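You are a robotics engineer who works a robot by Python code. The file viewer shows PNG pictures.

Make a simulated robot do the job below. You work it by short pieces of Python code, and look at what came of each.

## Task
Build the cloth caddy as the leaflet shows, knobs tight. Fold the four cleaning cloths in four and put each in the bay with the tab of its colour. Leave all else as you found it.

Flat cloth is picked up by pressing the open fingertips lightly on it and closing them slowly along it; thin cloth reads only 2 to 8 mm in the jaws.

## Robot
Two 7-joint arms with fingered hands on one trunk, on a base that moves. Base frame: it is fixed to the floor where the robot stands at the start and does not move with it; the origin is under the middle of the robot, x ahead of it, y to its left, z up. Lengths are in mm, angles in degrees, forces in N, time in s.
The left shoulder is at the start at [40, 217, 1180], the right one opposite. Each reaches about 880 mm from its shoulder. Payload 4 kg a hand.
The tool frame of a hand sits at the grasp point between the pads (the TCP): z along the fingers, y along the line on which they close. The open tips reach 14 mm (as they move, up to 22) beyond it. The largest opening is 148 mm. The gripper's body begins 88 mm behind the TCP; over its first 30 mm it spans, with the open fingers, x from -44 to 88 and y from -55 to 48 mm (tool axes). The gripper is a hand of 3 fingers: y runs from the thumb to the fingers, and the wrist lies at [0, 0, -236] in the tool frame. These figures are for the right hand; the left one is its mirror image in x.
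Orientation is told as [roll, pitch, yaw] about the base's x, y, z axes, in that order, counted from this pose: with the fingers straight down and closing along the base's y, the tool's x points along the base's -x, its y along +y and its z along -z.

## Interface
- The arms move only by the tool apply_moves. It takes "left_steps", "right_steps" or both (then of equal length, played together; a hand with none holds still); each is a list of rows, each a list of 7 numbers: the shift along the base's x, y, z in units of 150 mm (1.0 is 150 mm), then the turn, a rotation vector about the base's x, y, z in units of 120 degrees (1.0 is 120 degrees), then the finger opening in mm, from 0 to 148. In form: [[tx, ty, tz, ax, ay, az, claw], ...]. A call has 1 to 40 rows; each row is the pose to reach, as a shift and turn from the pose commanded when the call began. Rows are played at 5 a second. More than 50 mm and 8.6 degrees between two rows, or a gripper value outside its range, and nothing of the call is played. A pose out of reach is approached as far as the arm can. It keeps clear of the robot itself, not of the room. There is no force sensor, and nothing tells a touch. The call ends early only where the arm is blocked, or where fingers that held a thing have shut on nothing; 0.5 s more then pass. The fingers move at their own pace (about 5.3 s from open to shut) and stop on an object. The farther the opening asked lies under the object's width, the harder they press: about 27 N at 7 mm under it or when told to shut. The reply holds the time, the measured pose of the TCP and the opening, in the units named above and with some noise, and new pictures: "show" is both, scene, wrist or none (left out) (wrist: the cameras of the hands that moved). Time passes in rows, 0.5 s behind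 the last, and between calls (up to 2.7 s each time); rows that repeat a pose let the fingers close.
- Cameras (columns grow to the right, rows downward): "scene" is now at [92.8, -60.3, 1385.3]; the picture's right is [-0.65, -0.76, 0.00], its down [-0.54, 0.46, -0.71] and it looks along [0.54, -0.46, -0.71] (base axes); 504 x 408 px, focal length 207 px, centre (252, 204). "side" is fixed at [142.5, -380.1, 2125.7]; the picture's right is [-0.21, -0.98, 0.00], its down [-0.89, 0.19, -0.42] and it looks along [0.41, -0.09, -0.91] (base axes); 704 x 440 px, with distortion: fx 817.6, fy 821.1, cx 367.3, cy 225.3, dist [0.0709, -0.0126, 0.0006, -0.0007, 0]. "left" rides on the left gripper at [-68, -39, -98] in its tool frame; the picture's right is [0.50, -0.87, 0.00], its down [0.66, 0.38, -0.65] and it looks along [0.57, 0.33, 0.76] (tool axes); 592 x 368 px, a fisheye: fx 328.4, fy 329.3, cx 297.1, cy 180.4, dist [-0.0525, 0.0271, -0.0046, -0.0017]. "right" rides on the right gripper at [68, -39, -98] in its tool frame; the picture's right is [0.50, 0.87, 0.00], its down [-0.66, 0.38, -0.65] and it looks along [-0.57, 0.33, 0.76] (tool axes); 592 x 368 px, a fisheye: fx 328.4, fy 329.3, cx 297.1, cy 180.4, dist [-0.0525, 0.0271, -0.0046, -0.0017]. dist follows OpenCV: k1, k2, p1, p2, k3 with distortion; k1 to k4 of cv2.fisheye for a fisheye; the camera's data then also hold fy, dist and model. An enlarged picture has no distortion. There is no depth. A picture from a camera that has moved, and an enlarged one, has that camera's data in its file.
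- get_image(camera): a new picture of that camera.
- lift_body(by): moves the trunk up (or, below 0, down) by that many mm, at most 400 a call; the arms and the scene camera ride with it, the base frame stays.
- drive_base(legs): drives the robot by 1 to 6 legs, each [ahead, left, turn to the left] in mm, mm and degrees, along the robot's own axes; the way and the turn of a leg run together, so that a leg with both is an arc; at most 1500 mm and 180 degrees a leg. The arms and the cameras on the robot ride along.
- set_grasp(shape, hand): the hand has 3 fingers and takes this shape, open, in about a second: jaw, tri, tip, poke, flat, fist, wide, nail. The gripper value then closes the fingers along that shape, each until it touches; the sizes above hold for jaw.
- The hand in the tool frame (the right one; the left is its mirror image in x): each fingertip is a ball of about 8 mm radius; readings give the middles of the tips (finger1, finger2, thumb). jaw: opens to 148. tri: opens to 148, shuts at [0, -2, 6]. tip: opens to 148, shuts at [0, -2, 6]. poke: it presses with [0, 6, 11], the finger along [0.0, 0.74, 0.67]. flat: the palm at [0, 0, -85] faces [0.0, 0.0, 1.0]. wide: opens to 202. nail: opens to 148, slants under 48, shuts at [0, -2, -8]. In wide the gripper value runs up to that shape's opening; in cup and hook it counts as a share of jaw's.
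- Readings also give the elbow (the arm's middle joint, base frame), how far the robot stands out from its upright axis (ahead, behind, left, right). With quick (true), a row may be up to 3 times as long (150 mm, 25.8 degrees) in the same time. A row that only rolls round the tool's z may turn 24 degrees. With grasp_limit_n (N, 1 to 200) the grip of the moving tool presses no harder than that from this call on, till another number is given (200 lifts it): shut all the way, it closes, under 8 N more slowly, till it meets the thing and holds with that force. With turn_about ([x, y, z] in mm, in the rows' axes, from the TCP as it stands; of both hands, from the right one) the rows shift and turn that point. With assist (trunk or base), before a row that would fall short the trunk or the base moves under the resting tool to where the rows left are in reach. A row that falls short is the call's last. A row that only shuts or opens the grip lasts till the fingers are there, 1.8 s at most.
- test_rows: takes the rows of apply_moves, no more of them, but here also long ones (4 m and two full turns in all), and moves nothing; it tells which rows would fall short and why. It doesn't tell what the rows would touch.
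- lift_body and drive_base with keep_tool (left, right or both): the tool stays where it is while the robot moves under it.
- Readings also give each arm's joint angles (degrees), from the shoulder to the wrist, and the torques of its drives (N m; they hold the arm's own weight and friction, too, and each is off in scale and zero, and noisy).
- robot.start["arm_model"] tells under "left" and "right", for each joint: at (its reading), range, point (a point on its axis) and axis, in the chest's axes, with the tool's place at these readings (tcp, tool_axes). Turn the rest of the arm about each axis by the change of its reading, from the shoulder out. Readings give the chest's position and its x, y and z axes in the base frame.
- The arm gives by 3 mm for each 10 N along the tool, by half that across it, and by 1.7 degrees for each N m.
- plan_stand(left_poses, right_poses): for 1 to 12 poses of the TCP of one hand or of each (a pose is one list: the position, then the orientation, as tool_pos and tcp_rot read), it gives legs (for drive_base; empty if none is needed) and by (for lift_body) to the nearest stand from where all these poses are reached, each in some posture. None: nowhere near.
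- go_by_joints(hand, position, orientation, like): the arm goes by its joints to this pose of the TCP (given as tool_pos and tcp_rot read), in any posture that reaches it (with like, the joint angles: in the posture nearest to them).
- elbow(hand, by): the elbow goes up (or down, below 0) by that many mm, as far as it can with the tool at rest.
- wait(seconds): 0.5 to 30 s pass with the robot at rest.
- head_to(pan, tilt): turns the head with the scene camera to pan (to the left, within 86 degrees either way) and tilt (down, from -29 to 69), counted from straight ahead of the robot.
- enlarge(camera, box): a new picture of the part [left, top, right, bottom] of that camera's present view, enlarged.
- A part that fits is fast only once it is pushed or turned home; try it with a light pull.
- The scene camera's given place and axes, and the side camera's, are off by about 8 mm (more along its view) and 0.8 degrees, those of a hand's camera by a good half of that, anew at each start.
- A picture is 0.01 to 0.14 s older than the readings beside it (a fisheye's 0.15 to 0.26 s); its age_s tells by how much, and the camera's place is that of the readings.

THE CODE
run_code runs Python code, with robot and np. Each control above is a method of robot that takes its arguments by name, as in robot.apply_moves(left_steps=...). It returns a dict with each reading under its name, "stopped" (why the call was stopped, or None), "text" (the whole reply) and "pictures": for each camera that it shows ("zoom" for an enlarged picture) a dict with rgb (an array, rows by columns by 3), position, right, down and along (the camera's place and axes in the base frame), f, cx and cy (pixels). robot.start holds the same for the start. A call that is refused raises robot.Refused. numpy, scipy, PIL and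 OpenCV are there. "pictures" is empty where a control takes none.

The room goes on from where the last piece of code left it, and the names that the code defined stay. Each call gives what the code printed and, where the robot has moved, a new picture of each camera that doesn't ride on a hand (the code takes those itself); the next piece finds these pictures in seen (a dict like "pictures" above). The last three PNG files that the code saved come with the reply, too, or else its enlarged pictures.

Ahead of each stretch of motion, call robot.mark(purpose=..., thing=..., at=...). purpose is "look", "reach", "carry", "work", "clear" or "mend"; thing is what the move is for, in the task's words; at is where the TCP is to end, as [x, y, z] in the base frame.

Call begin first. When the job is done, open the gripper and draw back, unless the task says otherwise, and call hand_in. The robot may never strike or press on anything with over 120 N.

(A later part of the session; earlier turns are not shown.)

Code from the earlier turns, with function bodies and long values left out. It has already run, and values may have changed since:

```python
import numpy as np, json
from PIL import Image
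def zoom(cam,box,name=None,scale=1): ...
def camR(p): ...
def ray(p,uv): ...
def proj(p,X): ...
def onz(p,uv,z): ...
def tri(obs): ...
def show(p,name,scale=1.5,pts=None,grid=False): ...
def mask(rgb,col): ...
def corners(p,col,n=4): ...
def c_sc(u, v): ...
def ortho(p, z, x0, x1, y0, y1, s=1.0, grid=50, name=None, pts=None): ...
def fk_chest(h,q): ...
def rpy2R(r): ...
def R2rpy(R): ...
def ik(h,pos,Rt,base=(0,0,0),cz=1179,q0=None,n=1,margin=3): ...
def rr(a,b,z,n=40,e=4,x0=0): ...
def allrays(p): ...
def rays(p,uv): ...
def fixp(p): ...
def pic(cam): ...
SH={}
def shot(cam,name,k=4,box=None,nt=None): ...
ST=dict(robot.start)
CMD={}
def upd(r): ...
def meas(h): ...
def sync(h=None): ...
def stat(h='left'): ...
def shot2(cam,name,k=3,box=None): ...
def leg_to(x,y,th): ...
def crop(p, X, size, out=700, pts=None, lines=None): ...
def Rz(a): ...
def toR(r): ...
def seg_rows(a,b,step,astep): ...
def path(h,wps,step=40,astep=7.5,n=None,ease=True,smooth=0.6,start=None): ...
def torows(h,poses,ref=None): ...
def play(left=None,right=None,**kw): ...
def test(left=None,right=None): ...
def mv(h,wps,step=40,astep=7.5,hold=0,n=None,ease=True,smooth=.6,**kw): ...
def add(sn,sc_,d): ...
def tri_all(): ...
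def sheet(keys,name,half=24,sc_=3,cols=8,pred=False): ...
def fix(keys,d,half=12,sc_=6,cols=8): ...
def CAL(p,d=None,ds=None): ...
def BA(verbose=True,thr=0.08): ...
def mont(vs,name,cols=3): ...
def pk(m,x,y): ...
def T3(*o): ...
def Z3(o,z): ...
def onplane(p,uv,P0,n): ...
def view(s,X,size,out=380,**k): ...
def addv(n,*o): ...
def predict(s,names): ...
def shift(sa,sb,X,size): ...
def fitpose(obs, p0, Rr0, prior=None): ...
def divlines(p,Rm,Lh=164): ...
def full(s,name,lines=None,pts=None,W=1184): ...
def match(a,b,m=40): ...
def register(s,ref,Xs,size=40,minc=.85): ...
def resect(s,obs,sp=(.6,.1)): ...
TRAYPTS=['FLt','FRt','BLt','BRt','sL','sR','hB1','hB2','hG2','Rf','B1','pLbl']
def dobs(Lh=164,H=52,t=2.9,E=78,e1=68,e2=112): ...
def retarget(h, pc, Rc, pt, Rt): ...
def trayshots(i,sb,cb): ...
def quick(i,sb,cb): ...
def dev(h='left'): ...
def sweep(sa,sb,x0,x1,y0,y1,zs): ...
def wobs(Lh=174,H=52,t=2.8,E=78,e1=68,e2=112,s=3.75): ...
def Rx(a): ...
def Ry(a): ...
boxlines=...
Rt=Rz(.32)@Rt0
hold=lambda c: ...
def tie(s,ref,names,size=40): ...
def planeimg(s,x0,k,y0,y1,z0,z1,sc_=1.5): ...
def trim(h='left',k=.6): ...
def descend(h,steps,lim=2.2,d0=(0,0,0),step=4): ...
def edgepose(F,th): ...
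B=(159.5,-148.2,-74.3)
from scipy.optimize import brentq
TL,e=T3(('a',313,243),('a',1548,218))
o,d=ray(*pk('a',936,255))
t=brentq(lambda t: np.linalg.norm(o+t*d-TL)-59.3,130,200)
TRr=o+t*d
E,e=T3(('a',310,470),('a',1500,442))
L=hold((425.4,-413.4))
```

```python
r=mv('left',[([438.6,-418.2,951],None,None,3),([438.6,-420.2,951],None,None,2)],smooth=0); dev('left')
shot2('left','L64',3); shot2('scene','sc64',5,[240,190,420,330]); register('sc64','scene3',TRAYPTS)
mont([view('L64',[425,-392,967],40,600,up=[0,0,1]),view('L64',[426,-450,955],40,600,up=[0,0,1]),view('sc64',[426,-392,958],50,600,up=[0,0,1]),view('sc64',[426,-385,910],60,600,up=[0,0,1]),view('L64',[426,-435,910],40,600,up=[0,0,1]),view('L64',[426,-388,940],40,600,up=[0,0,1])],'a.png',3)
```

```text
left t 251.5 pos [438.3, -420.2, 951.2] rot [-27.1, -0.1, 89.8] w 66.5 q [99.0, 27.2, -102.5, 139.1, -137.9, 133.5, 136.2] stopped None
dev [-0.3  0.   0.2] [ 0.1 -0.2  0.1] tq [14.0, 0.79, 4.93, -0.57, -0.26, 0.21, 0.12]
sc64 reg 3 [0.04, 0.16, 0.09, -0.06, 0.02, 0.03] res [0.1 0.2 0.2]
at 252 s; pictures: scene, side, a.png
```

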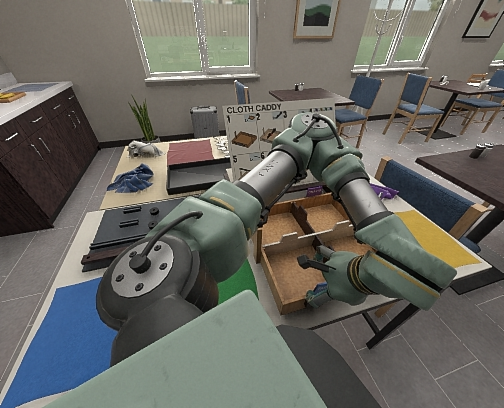

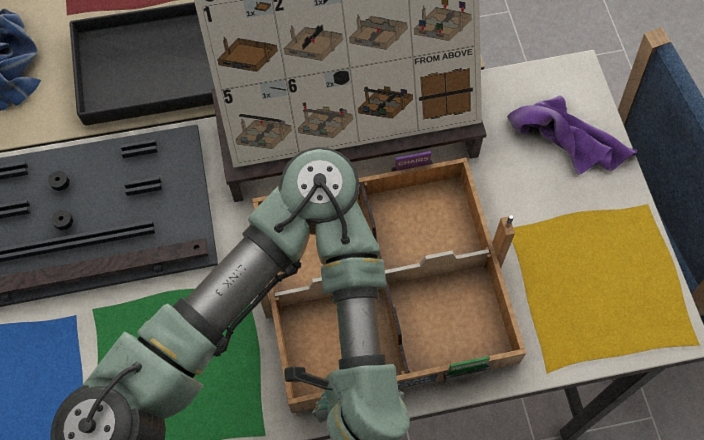

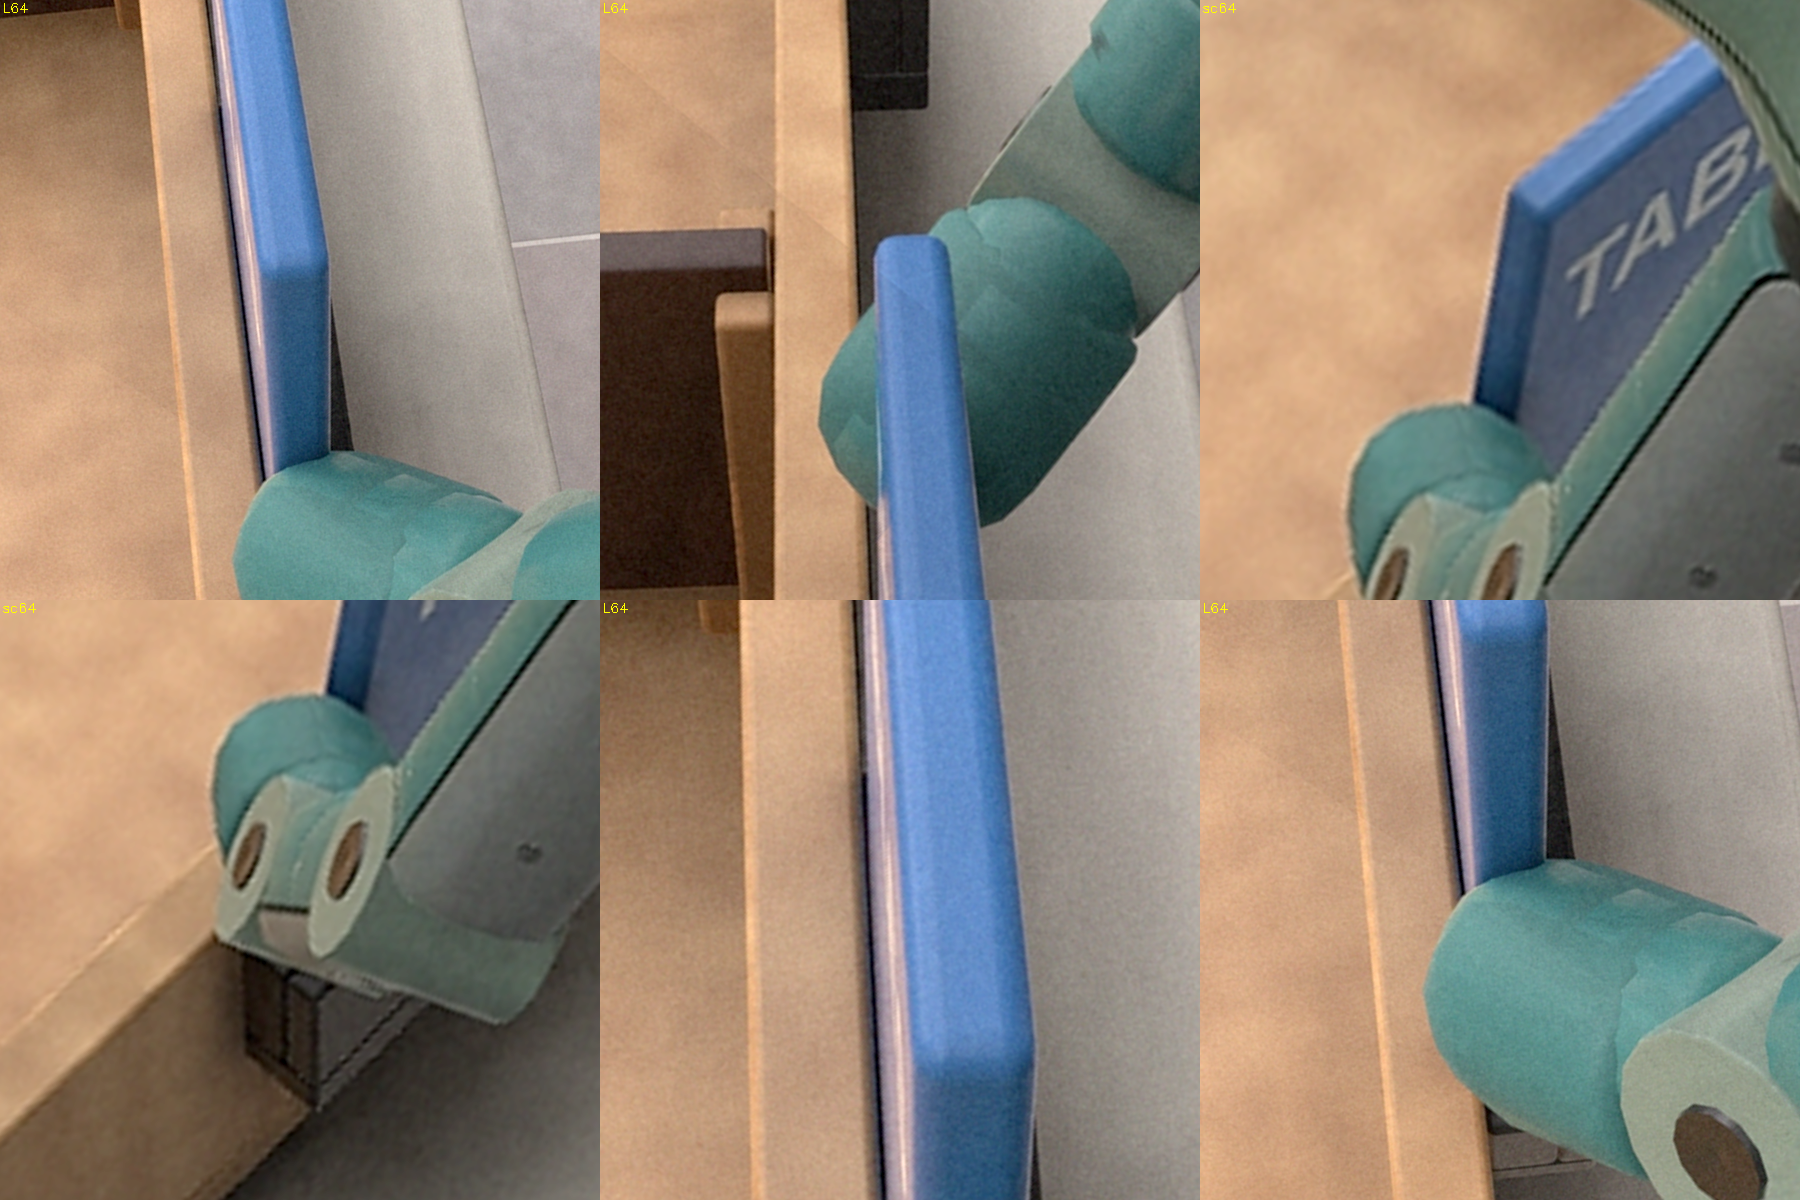

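```python
TL,e=T3(('a',294,272),('a',1531,207)); print(TL,e)
o,d=ray(*pk('a',911,237))
t=brentq(lambda t: np.linalg.norm(o+t*d-TL)-59.3,130,200); TRr=o+t*d; a1=np.degrees(np.arctan2(TL[2]-TRr[2],TL[1]-TRr[1])); print(TRr,a1)
E,e=T3(('a',300,462),('a',1497,407)); a2=np.degrees(np.arctan2(E[1]-TL[1],TL[2]-E[2])); print('edge',E,e,a2)
for a in (a1,a2):
    s,c=np.sin(np.radians(a)),np.cos(np.radians(a))
    fl=TL[1:]+.35*np.array([c,s])+59.65*np.array([s,-c]); fr=fl-60*np.array([c,s]); print(a,fl,fr,'right edge at mouth',fr[0]-(906-fr[1])*s/c)
print('right inner end',Z3(('a',863,771),906))
Image.new('RGB',(8,8)).save('c.png')
```

```text
[ 425.23 -394.14  969.09] [1.0, 1.0]
[ 425.14 -452.46  958.37] 10.413055868962987
edge [ 425.15 -389.66  943.32] [0.9, 0.9] 9.861294541049393
10.413055868962987 [-383.02  910.48] [-442.03  899.64] right edge at mouth -443.19643784910073
9.861294541049393 [-383.58  910.38] [-442.69  900.1 ] right edge at mouth -443.7190404656178
right inner end [ 427.96 -447.96  906.  ]
at 252 s; pictures: c.png
```

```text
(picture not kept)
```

```python
r=mv('left',[([438.9,-419.9,946],None,None,2),([438.9,-418.8,941.5],None,None,2)],smooth=0); dev('left')
shot2('left','L65',3); shot2('scene','sc65',5,[240,190,420,330]); register('sc65','scene3',TRAYPTS)
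mont([view('L65',[425,-392,958],40,600,up=[0,0,1]),view('L65',[426,-450,946],40,600,up=[0,0,1]),view('sc65',[426,-392,949],50,600,up=[0,0,1])],'a.png',3)
```

```text
left t 253.6 pos [438.0, -418.7, 942.2] rot [-27.1, -0.1, 89.8] w 65.2 q [97.9, 26.9, -103.4, 139.3, -139.2, 133.1, 137.2] stopped None
dev [-0.9  0.1  0.7] [ 0.1 -0.2  0.1] tq [13.76, -0.61, 4.96, -0.14, -0.31, 0.04, -0.04]
sc65 reg 3 [0.04, 0.12, 0.1, -0.07, 0.02, 0.02] res [0.1 0.2 0.1]
at 254 s; pictures: scene, side, a.png
```

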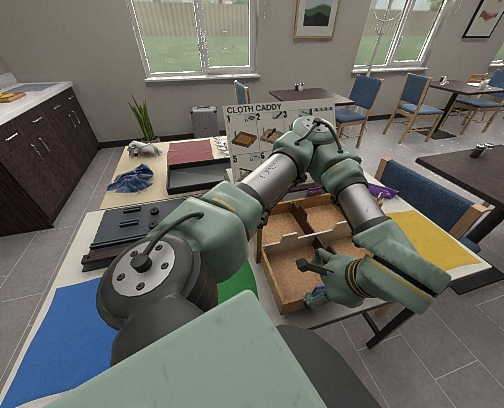

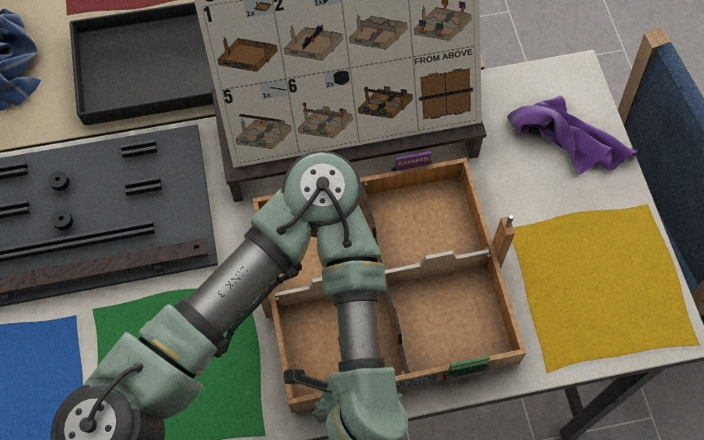

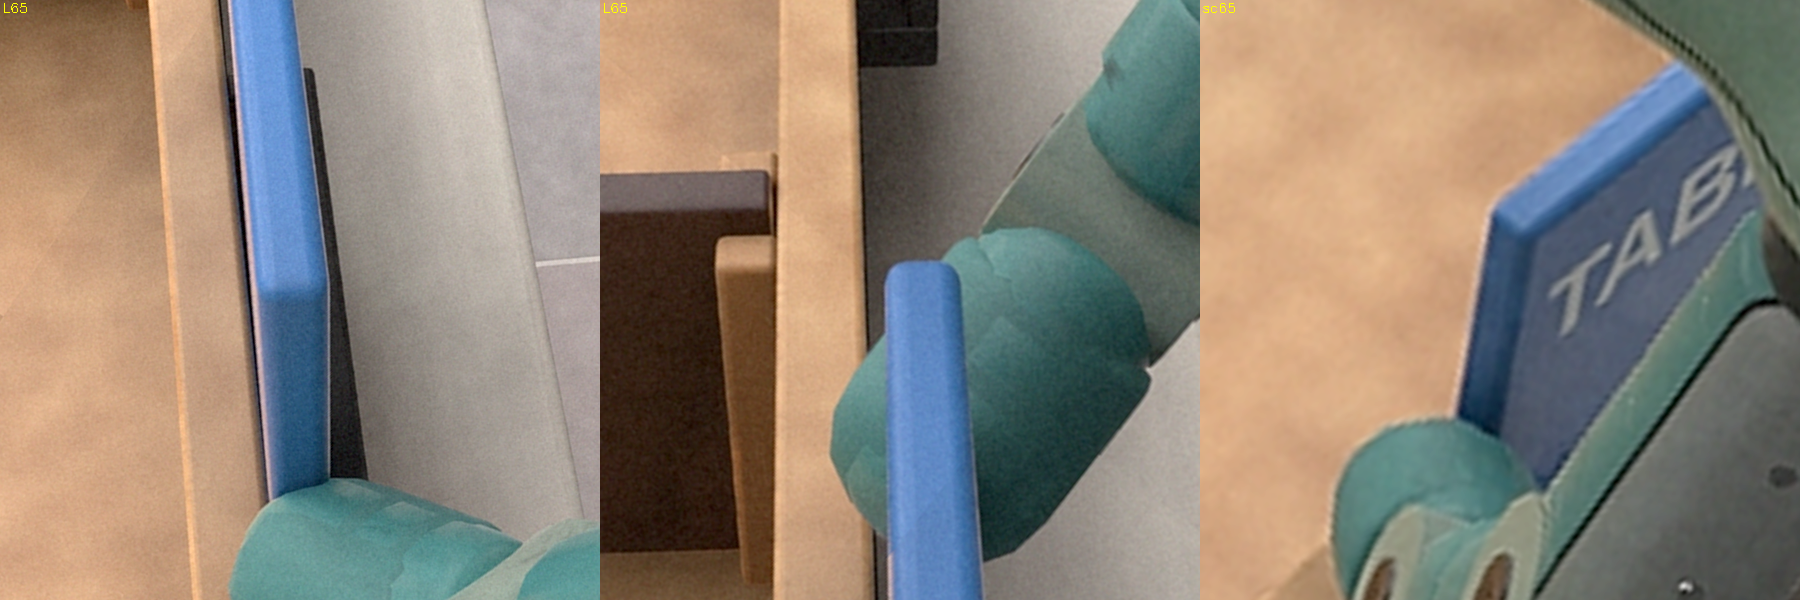

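```python
robot.mark(purpose='clear',thing='blue tab',at=[470,-420,1000])
P=CMD['left'][0].copy()
ps=[[P+[0,2,0],CMD['left'][1],76.],[P+[0,4,0],CMD['left'][1],86.]]
r=play(left=ps); stat('left')
r=mv('left',[(P+[4,4,40],None,86),(np.array([480,-420,1010.]),Ry(-14)@toR(90),86)],step=20); dev('left')
trayshots(66,[280,330,420,440],[240,190,420,330])
Fp=np.array([426,-413,920.])
L=boxlines(np.array([425.4,-413.4,887.3]),Rt,60,4.5,60)
mont([view('L66',Fp,110,600,up=[0,0,1],lines=L),view('sd66',Fp,110,600,up=[1,0,0],lines=L),view('sc66',Fp,110,600,up=[0,0,1],lines=L)],'b.png',3)
```

```text
left t 254.7 pos [438.7, -415.1, 942.1] rot [-27.1, 0.0, 89.8] w 81.0 q [97.7, 27.1, -103.3, 140.2, -139.3, 133.4, 137.8] stopped None
left t 256.8 pos [479.6, -420.3, 1010.5] rot [-14.0, 0.0, 89.6] w 85.2 q [104.9, 46.1, -91.9, 137.7, -125.6, 127.4, 119.8] stopped None
dev [-0.4 -0.3  0.5] [ 0.  -0.  -0.4] tq [12.78, -1.1, 5.04, -1.2, -0.01, 0.05, -0.04]
sc66 reg 8 [0.17, -0.03, -0.02, -0.05, 0.02, 0.03] res [0.1 0.1 0.1 0.1 0.1 0.2 0.2 0.1]
at 257 s; pictures: scene, side, b.png
```

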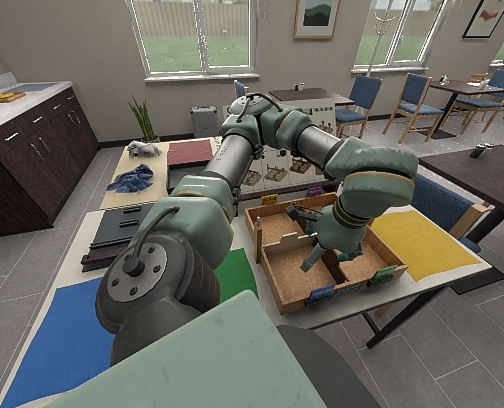

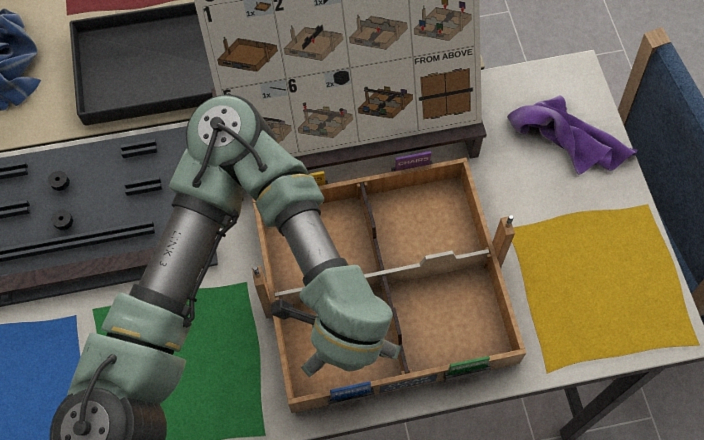

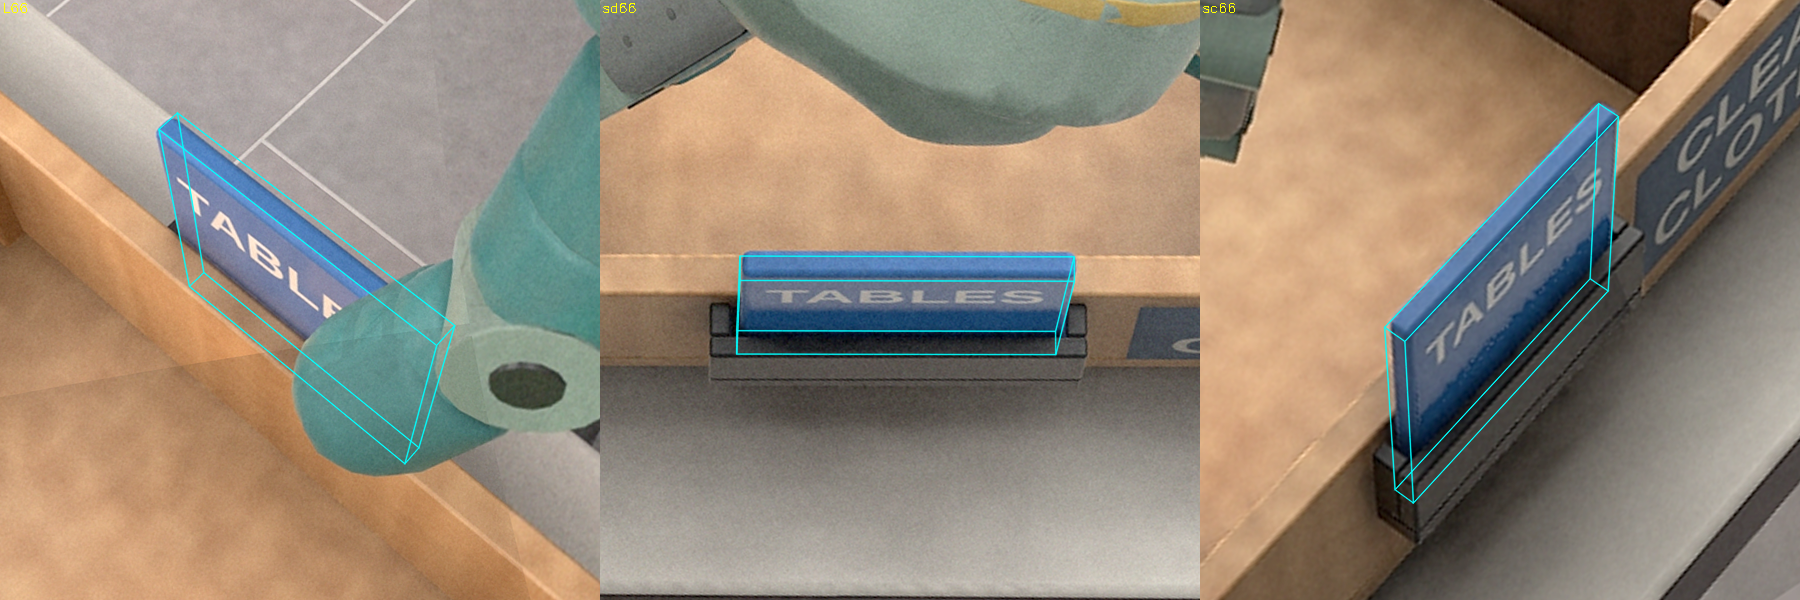

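```python
shot2('side','sd67',4,[0,130,240,340]); shot2('scene','sc67',5,[60,190,250,300])
print([k for k in SH.keys()])
o=ortho(CAL(SH['sd67']),884,680,960,-260,200,3.5,20,'a.png')
p=robot.enlarge(camera='side',box=[200,0,490,170])['pictures']['zoom']; Image.fromarray(p['rgb']).resize((1450,850),Image.BICUBIC).save('b.png')
```

```text
['side0', 'scene0', 'R0', 'L0', 'L1', 'scene1', 'L2', 'side1', 'scene2', 'L3', 'L4', 'L5', 'side2', 'scene3', 'L6', 'L7', 'L8', 'side3', 'scene4', 'L9', 'side4', 'scene5', 'side5', 'scene6', 'side6', 'L10', 'side7', 'scene7', 'L11', 'L12', 'L13', 'side8', 'scene8', 'L14', 'sd14', 'sc14', 'sd15', 'sc15', 'sd16', 'sc16', 'L16', 'sd17', 'sc17', 'sd18', 'sc18', 'sd19', 'sc19', 'L20', 'sd20', 'sc20', 'L21', 'L22', 'sd22', 'sc22', 'sd23', 'sc23', 'sd24', 'sc24', 'sd25', 'sc25', 'sd26', 'sc26', 'sd27', 'sc27', 'sd28', 'sc28', 'L28', 'L29', 'L30', 'sd30', 'sc30', 'sd31', 'sc31', 'L32', 'L33', 'L34', 'sd34', 'sc34', 'L35', 'sd35', 'sc35', 'sd36', 'sc36', 'tmp', 'L37', 'L38', 'sd38', 'sc38', 'L39', 'sd39', 'sc39', 'L40', 'sd40', 'sc40', 'sd41', 'sc41', 'L42', 'L43', 'sd43', 'sc43', 'L44', 'sd44', 'sd45', 'sc45', 'L46', 'L47', 'sc47', 'sd47', 'L48', 'sd48', 'L49', 'sc49', 'L50', 'L51', 'sd51', 'L52', 'sd52', 'sc52', 'L53', 'sd53', 'L54', 'sd54', 'L55', 'sd55', 'L56', 'sd56', 'sc56', 'L57', 'sd57', 'sc57', 'L58', 'sd58', 'sc58', 'L59', 'sd59', 'sc59', 'L60', 'sd60', 'sc60', 'L61', 'sc61', 'L62', 'sc62', 'L63', 'sc63', 'sd63', 'L64', 'sc64', 'L65', 'sc65', 'L66', 'sd66', 'sc66', 'sd67', 'sc67']
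at 257 s; pictures: a.png, b.png
```

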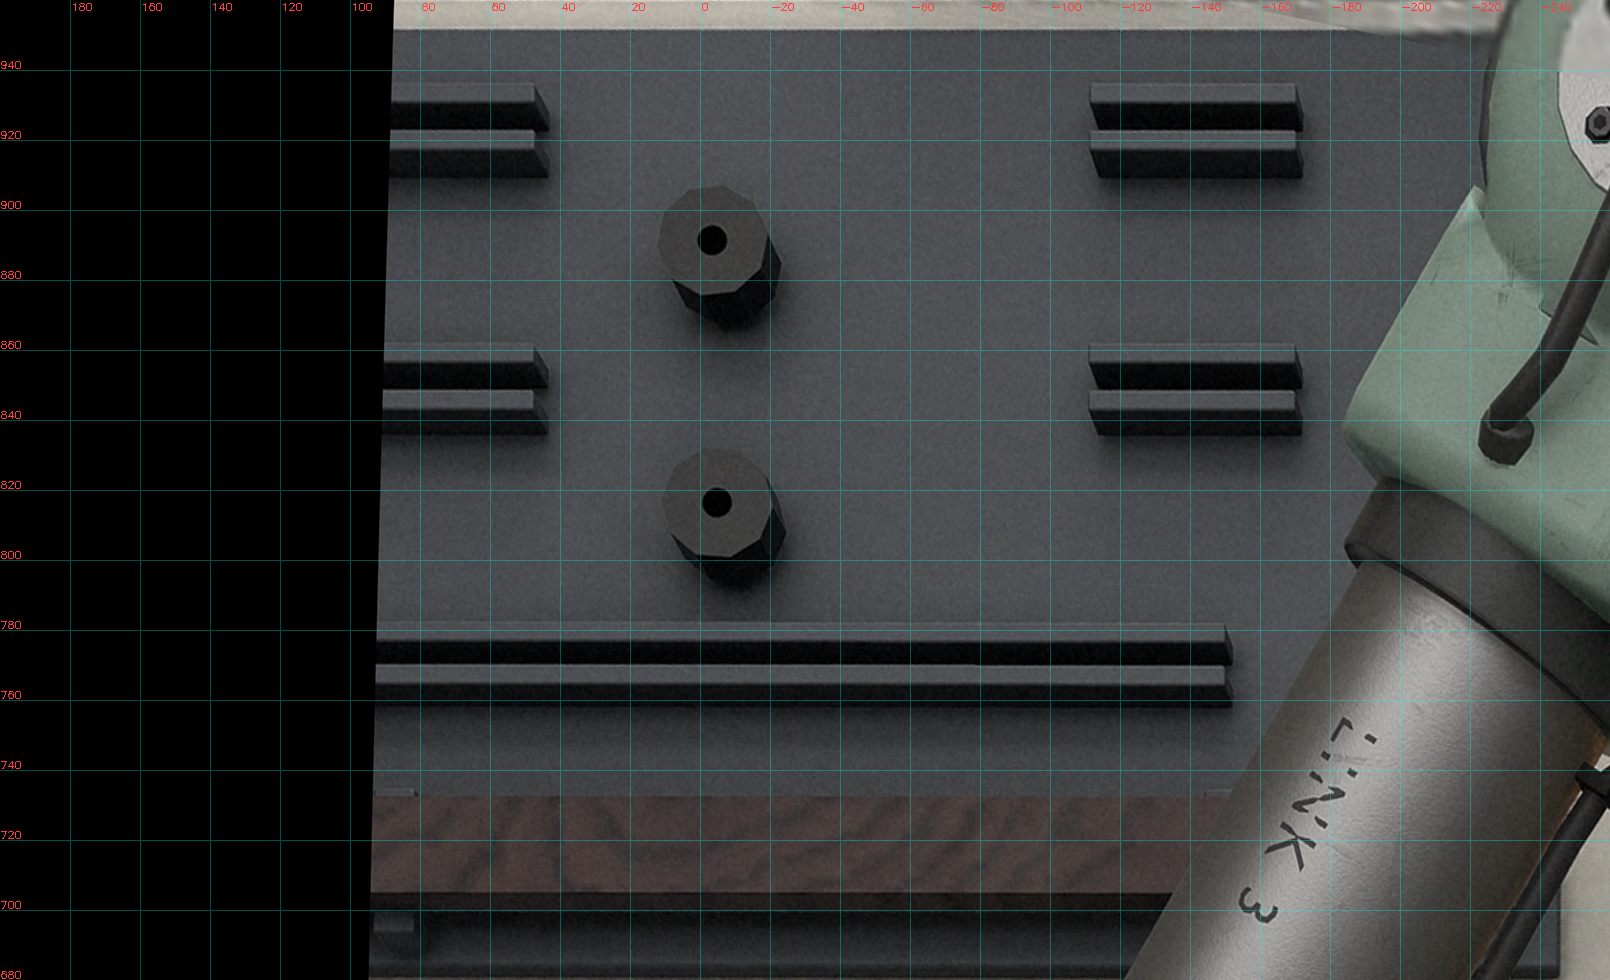

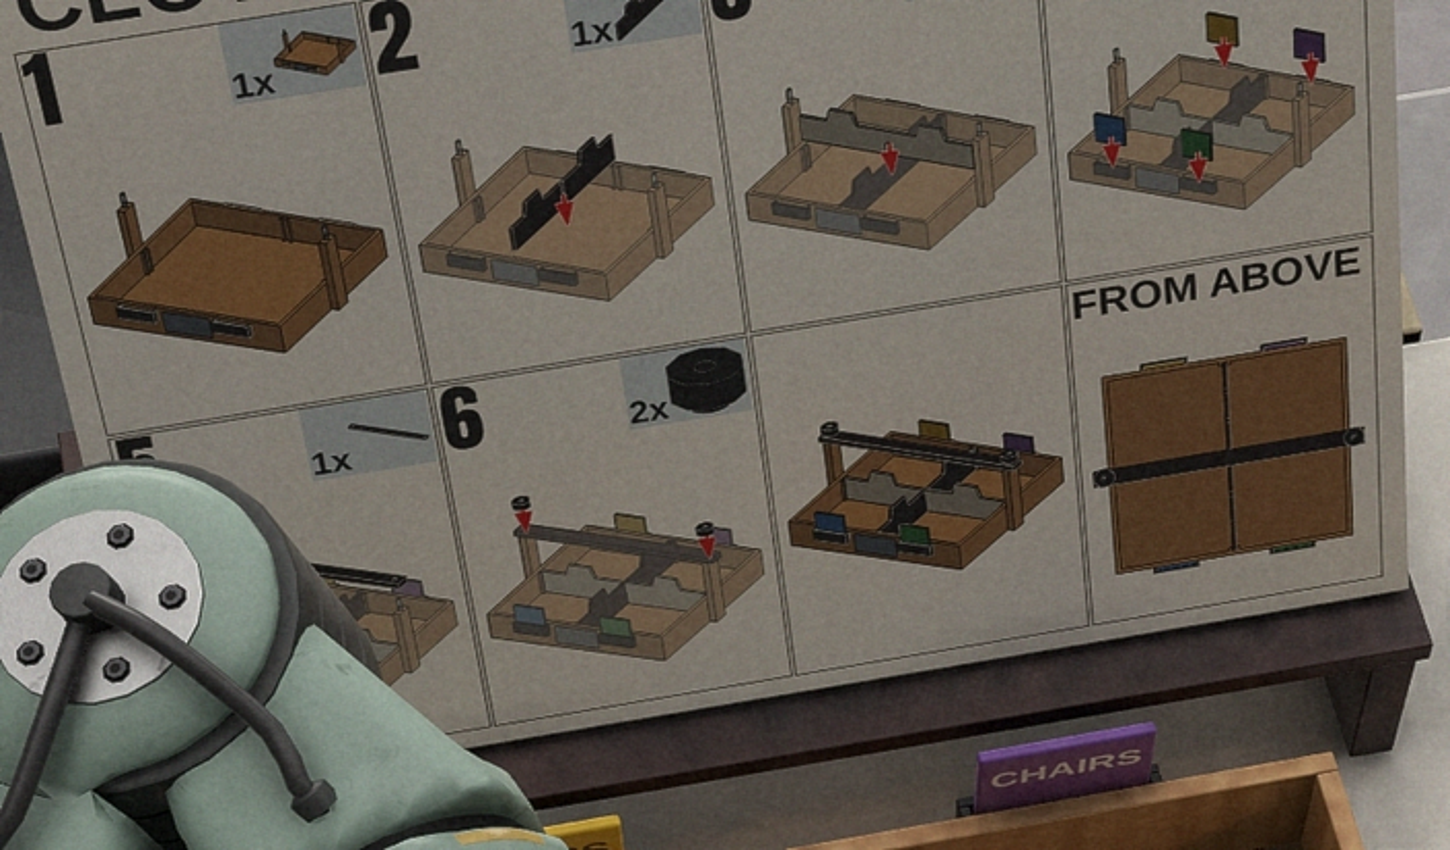

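```python
robot.mark(purpose='reach',thing='handle bar',at=[711.7,-25,884])
wps=[((630,-405,1060),Ry(-5)@toR(90),82),((690,-300,1065),toR(90),78),((711.7,-60,975),toR(90),76),((711.7,-25,925),toR(90),76)]
ps=path('left',wps,42,7.5)
q=ST['left_joint angles']
for p_,R_,g in ps[::2]:
    e,q,el=ik('left',p_,R_,B,1179,q,1,2); print(p_.round(0),round(e,1),q.round(0),el.round(0))
r=play(left=ps); stat('left'); dev('left')
shot2('left','L68',3); shot2('side','sd68',4,[0,130,260,340])
full('L68','a.png')
o=ortho(CAL(SH['sd68']),884,680,760,-260,100,4.5,20,'b.png')
```

```text
[ 496. -418. 1015.] 0.0 [ 105.   49.  -93.  137. -126.  126.  116.] [ 695. -301. 1245.]
[ 559. -412. 1036.] 0.0 [ 110.   62.  -95.  131. -125.  126.   98.] [ 727. -224. 1244.]
[ 628. -396. 1058.] 0.0 [ 116.   73.  -98.  122. -125.  129.   78.] [ 740. -156. 1236.]
[ 670. -334. 1063.] 0.0 [ 121.   85.  -98.  122. -130.  139.   60.] [ 741.  -82. 1207.]
[ 693. -264. 1051.] 0.0 [ 116.   98.  -90.  125. -139.  150.   43.] [ 726.  -12. 1170.]
[ 700. -191. 1024.] 0.0 [ 110.  112.  -85.  130. -141.  149.   33.] [ 689.   64. 1145.]
[ 706. -118.  997.] 0.0 [ 106.  125.  -84.  131. -142.  145.   23.] [ 633.  131. 1129.]
[711. -53. 961.] 0.0 [ 105.  137.  -87.  129. -143.  137.   13.] [ 573.  175. 1114.]
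[712. -25. 925.] 0.0 [ 107.  143.  -93.  127. -145.  132.   10.] [ 544.  188. 1096.]
left t 261.1 pos [712.2, -24.8, 925.1] rot [-0.1, 0.0, 90.1] w 77.0 q [101.1, 142.9, -91.9, 127.5, -136.8, 122.9, 16.4] stopped None
dev [0.5 0.2 0.1] [ 0.  -0.1  0.1] tq [-8.03, -1.69, 5.54, 0.99, -0.1, 0.07, 0.07]
at 261 s; pictures: scene, side, a.png, b.png
```

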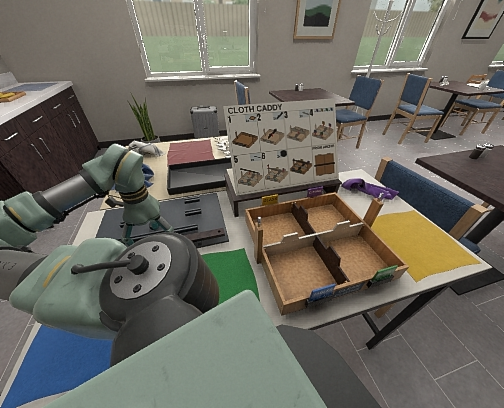

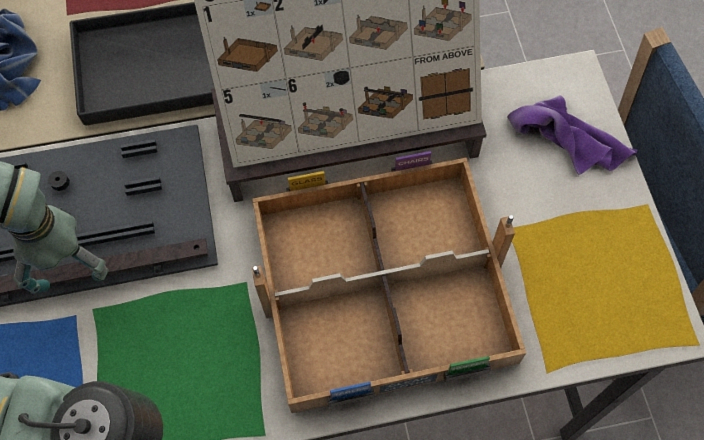

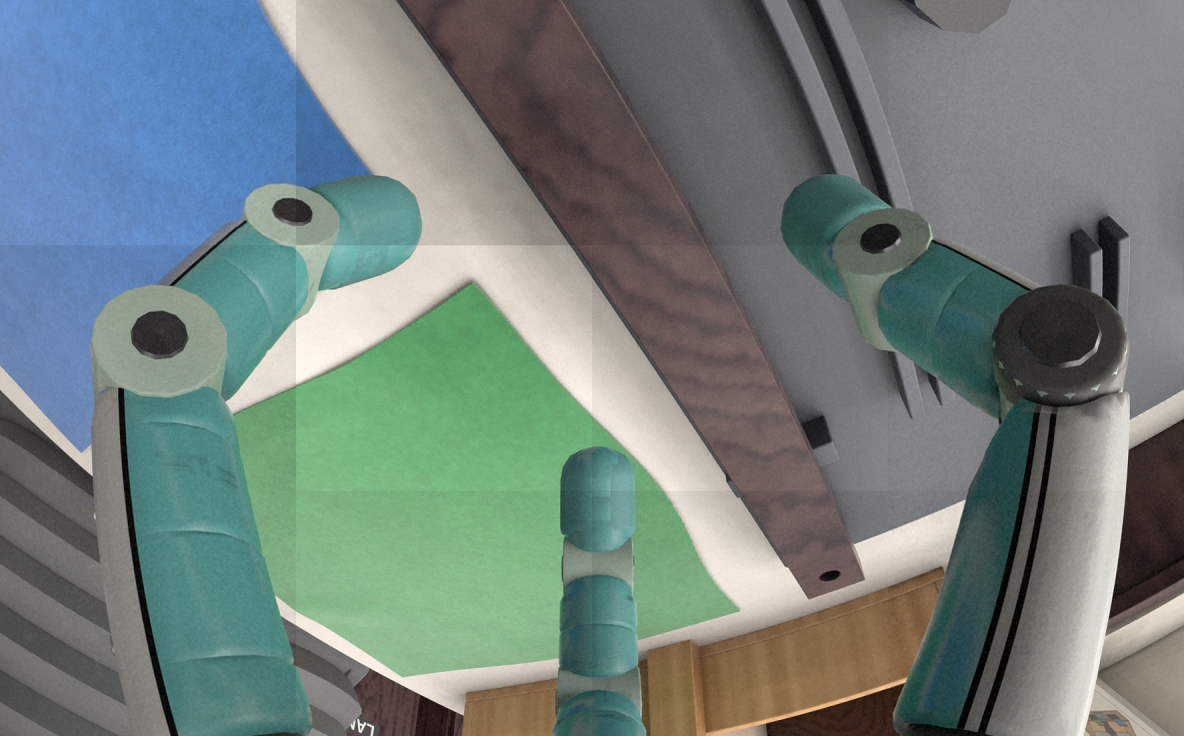

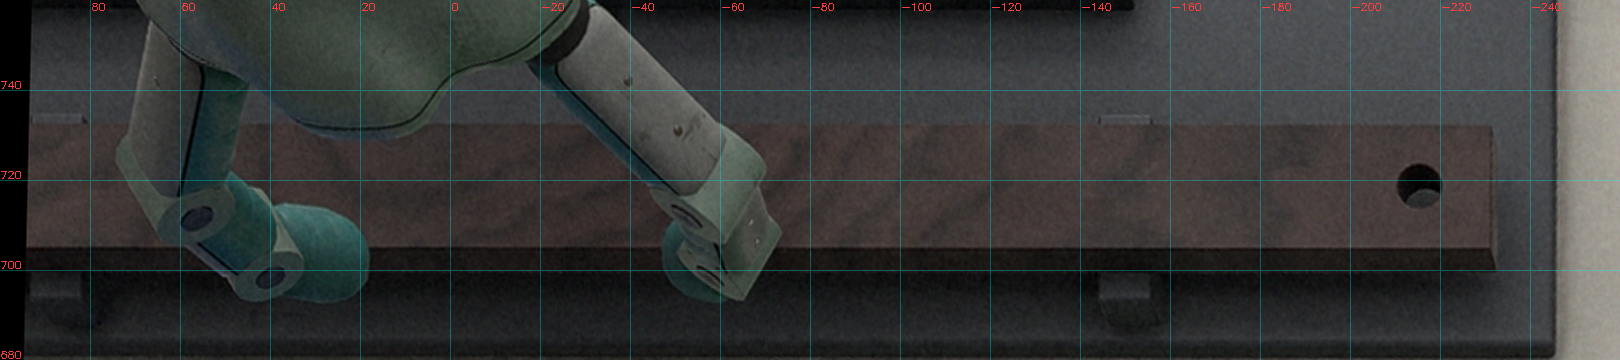

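```python
shot2('side','sdS',5,[230,195,540,300]); shot2('scene','scS',5,[240,180,420,330]); register('scS','scene3',TRAYPTS)
r=mv('left',[((711.4,-25.3,900),None,68),((711.4,-25.3,884.3),None,60)],step=14,grasp_limit_n=20); dev('left')
P=CMD['left'][0].copy(); Rr=CMD['left'][1]
r=play(left=[[P,Rr,45.],[P,Rr,25.],[P,Rr,25.]],grasp_limit_n=20); stat('left'); dev('left'); print(ST['left_fingertips'])
robot.mark(purpose='carry',thing='handle bar',at=[595,-502,1050])
r=mv('left',[(P+[0,0,30],None,None)],step=10); dev('left'); print(ST['left_fingertips'])
shot2('left','L69',3); shot2('side','sd69',4,[0,130,260,340]); shot2('scene','sc69',5,[60,190,250,300])
full('L69','a.png')
mont([view('sd69',[719,-190,910],120,600,up=[1,0,0]),view('sc69',[719,-190,910],160,600,up=[0,0,1]),view('sc69',[719,140,910],160,600,up=[0,0,1])],'b.png',3)
```

```text
scS reg 9 [0.11, -0.1, 0.11, -0.05, 0.02, 0.03] res [0.  0.2 0.1 0.1 0.1 0.2 0.3 0.1 0.2]
left t 262.7 pos [711.1, -24.9, 884.9] rot [-0.1, -0.1, 90.1] w 58.5 q [102.9, 143.8, -99.9, 126.9, -138.3, 115.9, 19.7] stopped None
dev [-0.3  0.4  0.6] [ 0.1 -0.1  0.1] tq [-8.55, -2.75, 6.0, 1.28, 0.07, -0.07, 0.02]
left t 264.1 pos [711.9, -24.7, 884.7] rot [-0.1, -0.1, 90.1] w 35.5 q [102.8, 143.8, -99.9, 126.8, -138.3, 115.8, 19.6] stopped None
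dev [0.5 0.6 0.4] [ 0.1 -0.1  0.1] tq [-7.33, -2.65, 5.88, 0.42, -0.1, -0.04, 0.02]
[[-6.0, 12.1, 0.1], [7.6, 11.1, -0.2], [-0.3, -27.2, 4.9]]
left t 265.7 pos [711.9, -25.1, 914.8] rot [-0.1, -0.1, 90.1] w 34.8 q [99.5, 143.0, -93.9, 127.5, -134.9, 118.2, 19.2] stopped None
dev [0.5 0.2 0.5] [ 0.1 -0.1  0.1] tq [-7.83, -1.4, 5.79, 0.72, -0.01, -0.08, -0.06]
[[-7.5, 11.9, 1.0], [7.6, 11.1, -0.2], [-0.3, -27.2, 4.9]]
at 266 s; pictures: scene, side, a.png, b.png
```

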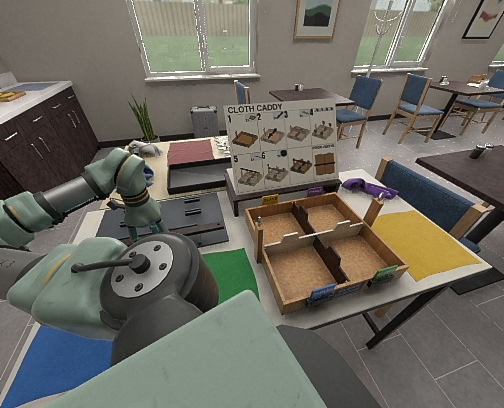

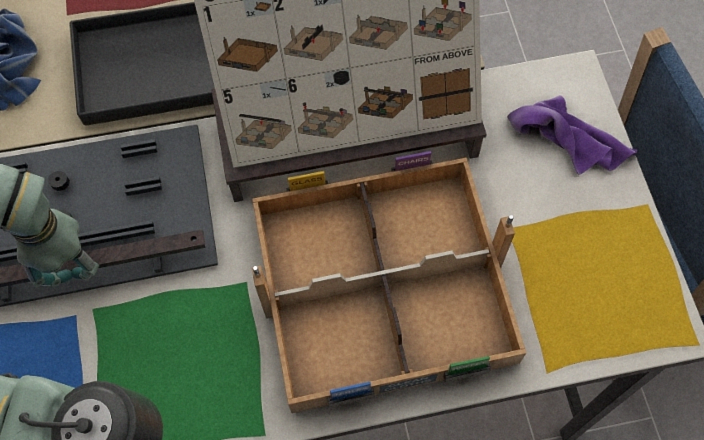

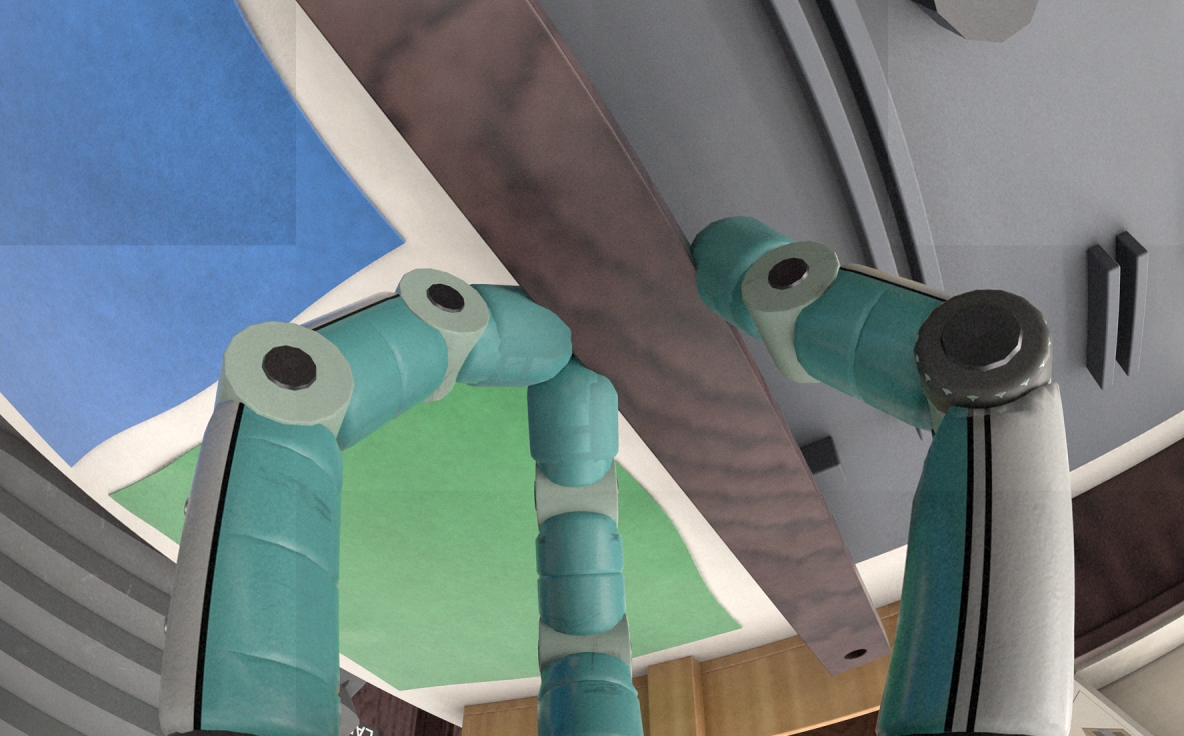

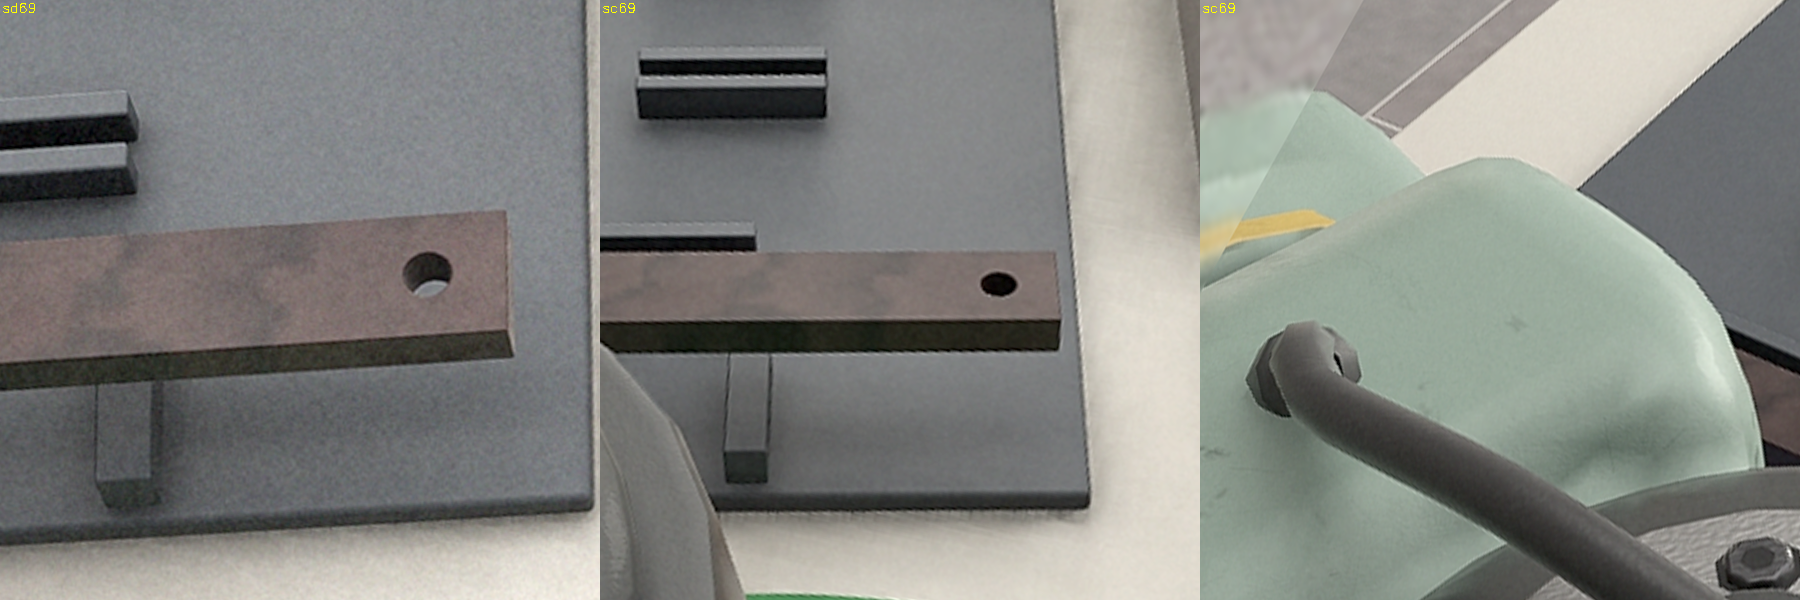

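```python
register('sc69','scene3',['pL'] if False else TRAYPTS)
# bar model: X across (+x), Y along (+y), Z up, origin centre of top face
obs=[((13.75,-206,0),('b',505,210)),((-13.75,-206,0),('b',509,329)),((-13.75,-206,-12),('b',514,357)),((0,-190,0),('b',427,274)),
((13.75,-206,0),('b',1057,252)),((-13.75,-206,0),('b',1060,319)),((-13.75,-206,-12),('b',1060,350)),((0,-190,0),('b',999,284)),
((13.75,-206,0),('a',890,654)),((-13.75,-206,0),('a',834,675)),((0,-190,0),('a',855,653))]
print(T3(('b',505,210),('b',1057,252),('a',890,654)),T3(('b',509,329),('b',1060,319),('a',834,675)),T3(('b',514,357),('b',1060,350)),T3(('b',427,274),('b',999,284),('a',855,653)))
p,Rm=meas('left')
for t in ST['left_fingertips']: print((p+Rm@np.array(t)).round(1))
mont([view('L69',[705,-25,912],60,700,up=[0,0,1]),view('L69',[735,-25,912],60,700,up=[0,0,1]),view('sd69',[712,-25,912],90,700,up=[1,0,0])],'c.png',3)
```

```text
sc69 reg 7 [0.5, -0.43, 0.03, -0.0, 0.03, -0.01] res [0.2 0.1 0.3 0.4 0.2 0.4 0.2]
(array([ 734.46, -232.4 ,  913.05]), [0.4, 0.6, 0.6]) (array([ 708.31, -232.46,  913.97]), [0.5, 0.6, 1.1]) (array([ 706.31, -232.35,  903.57]), [0.1, 0.1]) (array([ 721.52, -216.4 ,  913.28]), [0.3, 0.2, 0.4])
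[700.  -17.6 913.8]
[700.8 -32.7 915. ]
[739.1 -24.7 909.9]
at 266 s; pictures: none, as the robot has not moved
```

```python
Rb=Rz(-.3)@toR(90)
wps=[((711,-90,975),None,None),((700,-350,1032),None,None),((660,-485,1057),Rb,None),((610,-500.8,1057),Rb,None),((595.1,-500.8,1052),Rb,None)]
ps=path('left',wps,20,7.5); print(len(ps))
q=ST['left_joint angles']
for p_,R_,g in ps[::4]+ps[-1:]:
    e,q,el=ik('left',p_,R_,B,1179,q,1,2); print(p_.round(0),round(e,1),q.round(0),el.round(0))
```

```text
31
[711. -31. 920.] 0.0 [ 100.  142.  -95.  128. -135.  118.   20.] [ 547.  193. 1129.]
[711. -84. 969.] 0.0 [  98.  133.  -86.  130. -133.  127.   27.] [ 597.  165. 1149.]
[ 708. -157.  990.] 0.0 [ 100.  120.  -85.  130. -132.  131.   38.] [ 658.  108. 1154.]
[ 705. -233. 1006.] 0.0 [ 102.  106.  -86.  127. -132.  133.   48.] [ 706.   36. 1166.]
[ 702. -308. 1023.] 0.0 [ 102.   93.  -86.  121. -130.  132.   55.] [ 735.  -41. 1184.]
[ 690. -382. 1038.] 0.0 [ 102.   80.  -85.  113. -130.  132.   60.] [ 745. -118. 1200.]
[ 669. -455. 1051.] 0.0 [ 101.   68.  -85.  104. -130.  132.   63.] [ 738. -194. 1214.]
[ 617. -498. 1057.] 0.0 [ 100.   59.  -83.  103. -130.  132.   71.] [ 722. -250. 1219.]
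[ 595. -501. 1052.] 0.0 [  98.   57.  -81.  105. -129.  131.   75.] [ 719. -261. 1215.]
at 266 s; pictures: none, as the robot has not moved
```

```python
r=play(left=ps,grasp_limit_n=20); stat('left'); dev('left'); print(ST['left_fingertips'])
def barshots(i):
    shot2('side','sd%d'%i,5,[225,190,545,305]); shot2('scene','sc%d'%i,5,[235,170,420,330]); register('sc%d'%i,'scene3',TRAYPTS); shot2('left','L%d'%i,3)
def barview(i,z=1040,name='a.png',sz=70):
    a=[601.4,-311.8,z]; b=[603.5,-692,z]
    mont([view('sd%d'%i,a,sz,560,up=[1,0,0]),view('sc%d'%i,a,sz,560,up=[0,0,1]),view('L%d'%i,b,sz,560,up=[0,0,1]),view('sd%d'%i,b,sz,560,up=[1,0,0]),view('sc%d'%i,b,sz,560,up=[0,0,1]),view('L%d'%i,[602,-502,z],150,560,up=[0,0,1])],name,3)
barshots(70); barview(70)
```

```text
left t 272.4 pos [595.5, -501.1, 1052.4] rot [-0.1, 0.1, 89.8] w 34.2 q [98.9, 57.5, -80.1, 105.5, -129.9, 133.3, 74.8] stopped None
dev [ 0.4 -0.3  0.4] [-0.1 -0.1  0.1] tq [13.21, -2.23, 6.22, -0.3, -0.04, 0.02, 0.0]
[[-6.8, 11.1, 0.2], [7.2, 10.6, 0.0], [-0.3, -27.2, 4.9]]
sc70 reg 5 [0.07, 0.06, -0.04, -0.06, 0.01, 0.04] res [0.  0.1 0.1 0.1 0.1]
at 272 s; pictures: scene, side, a.png
```

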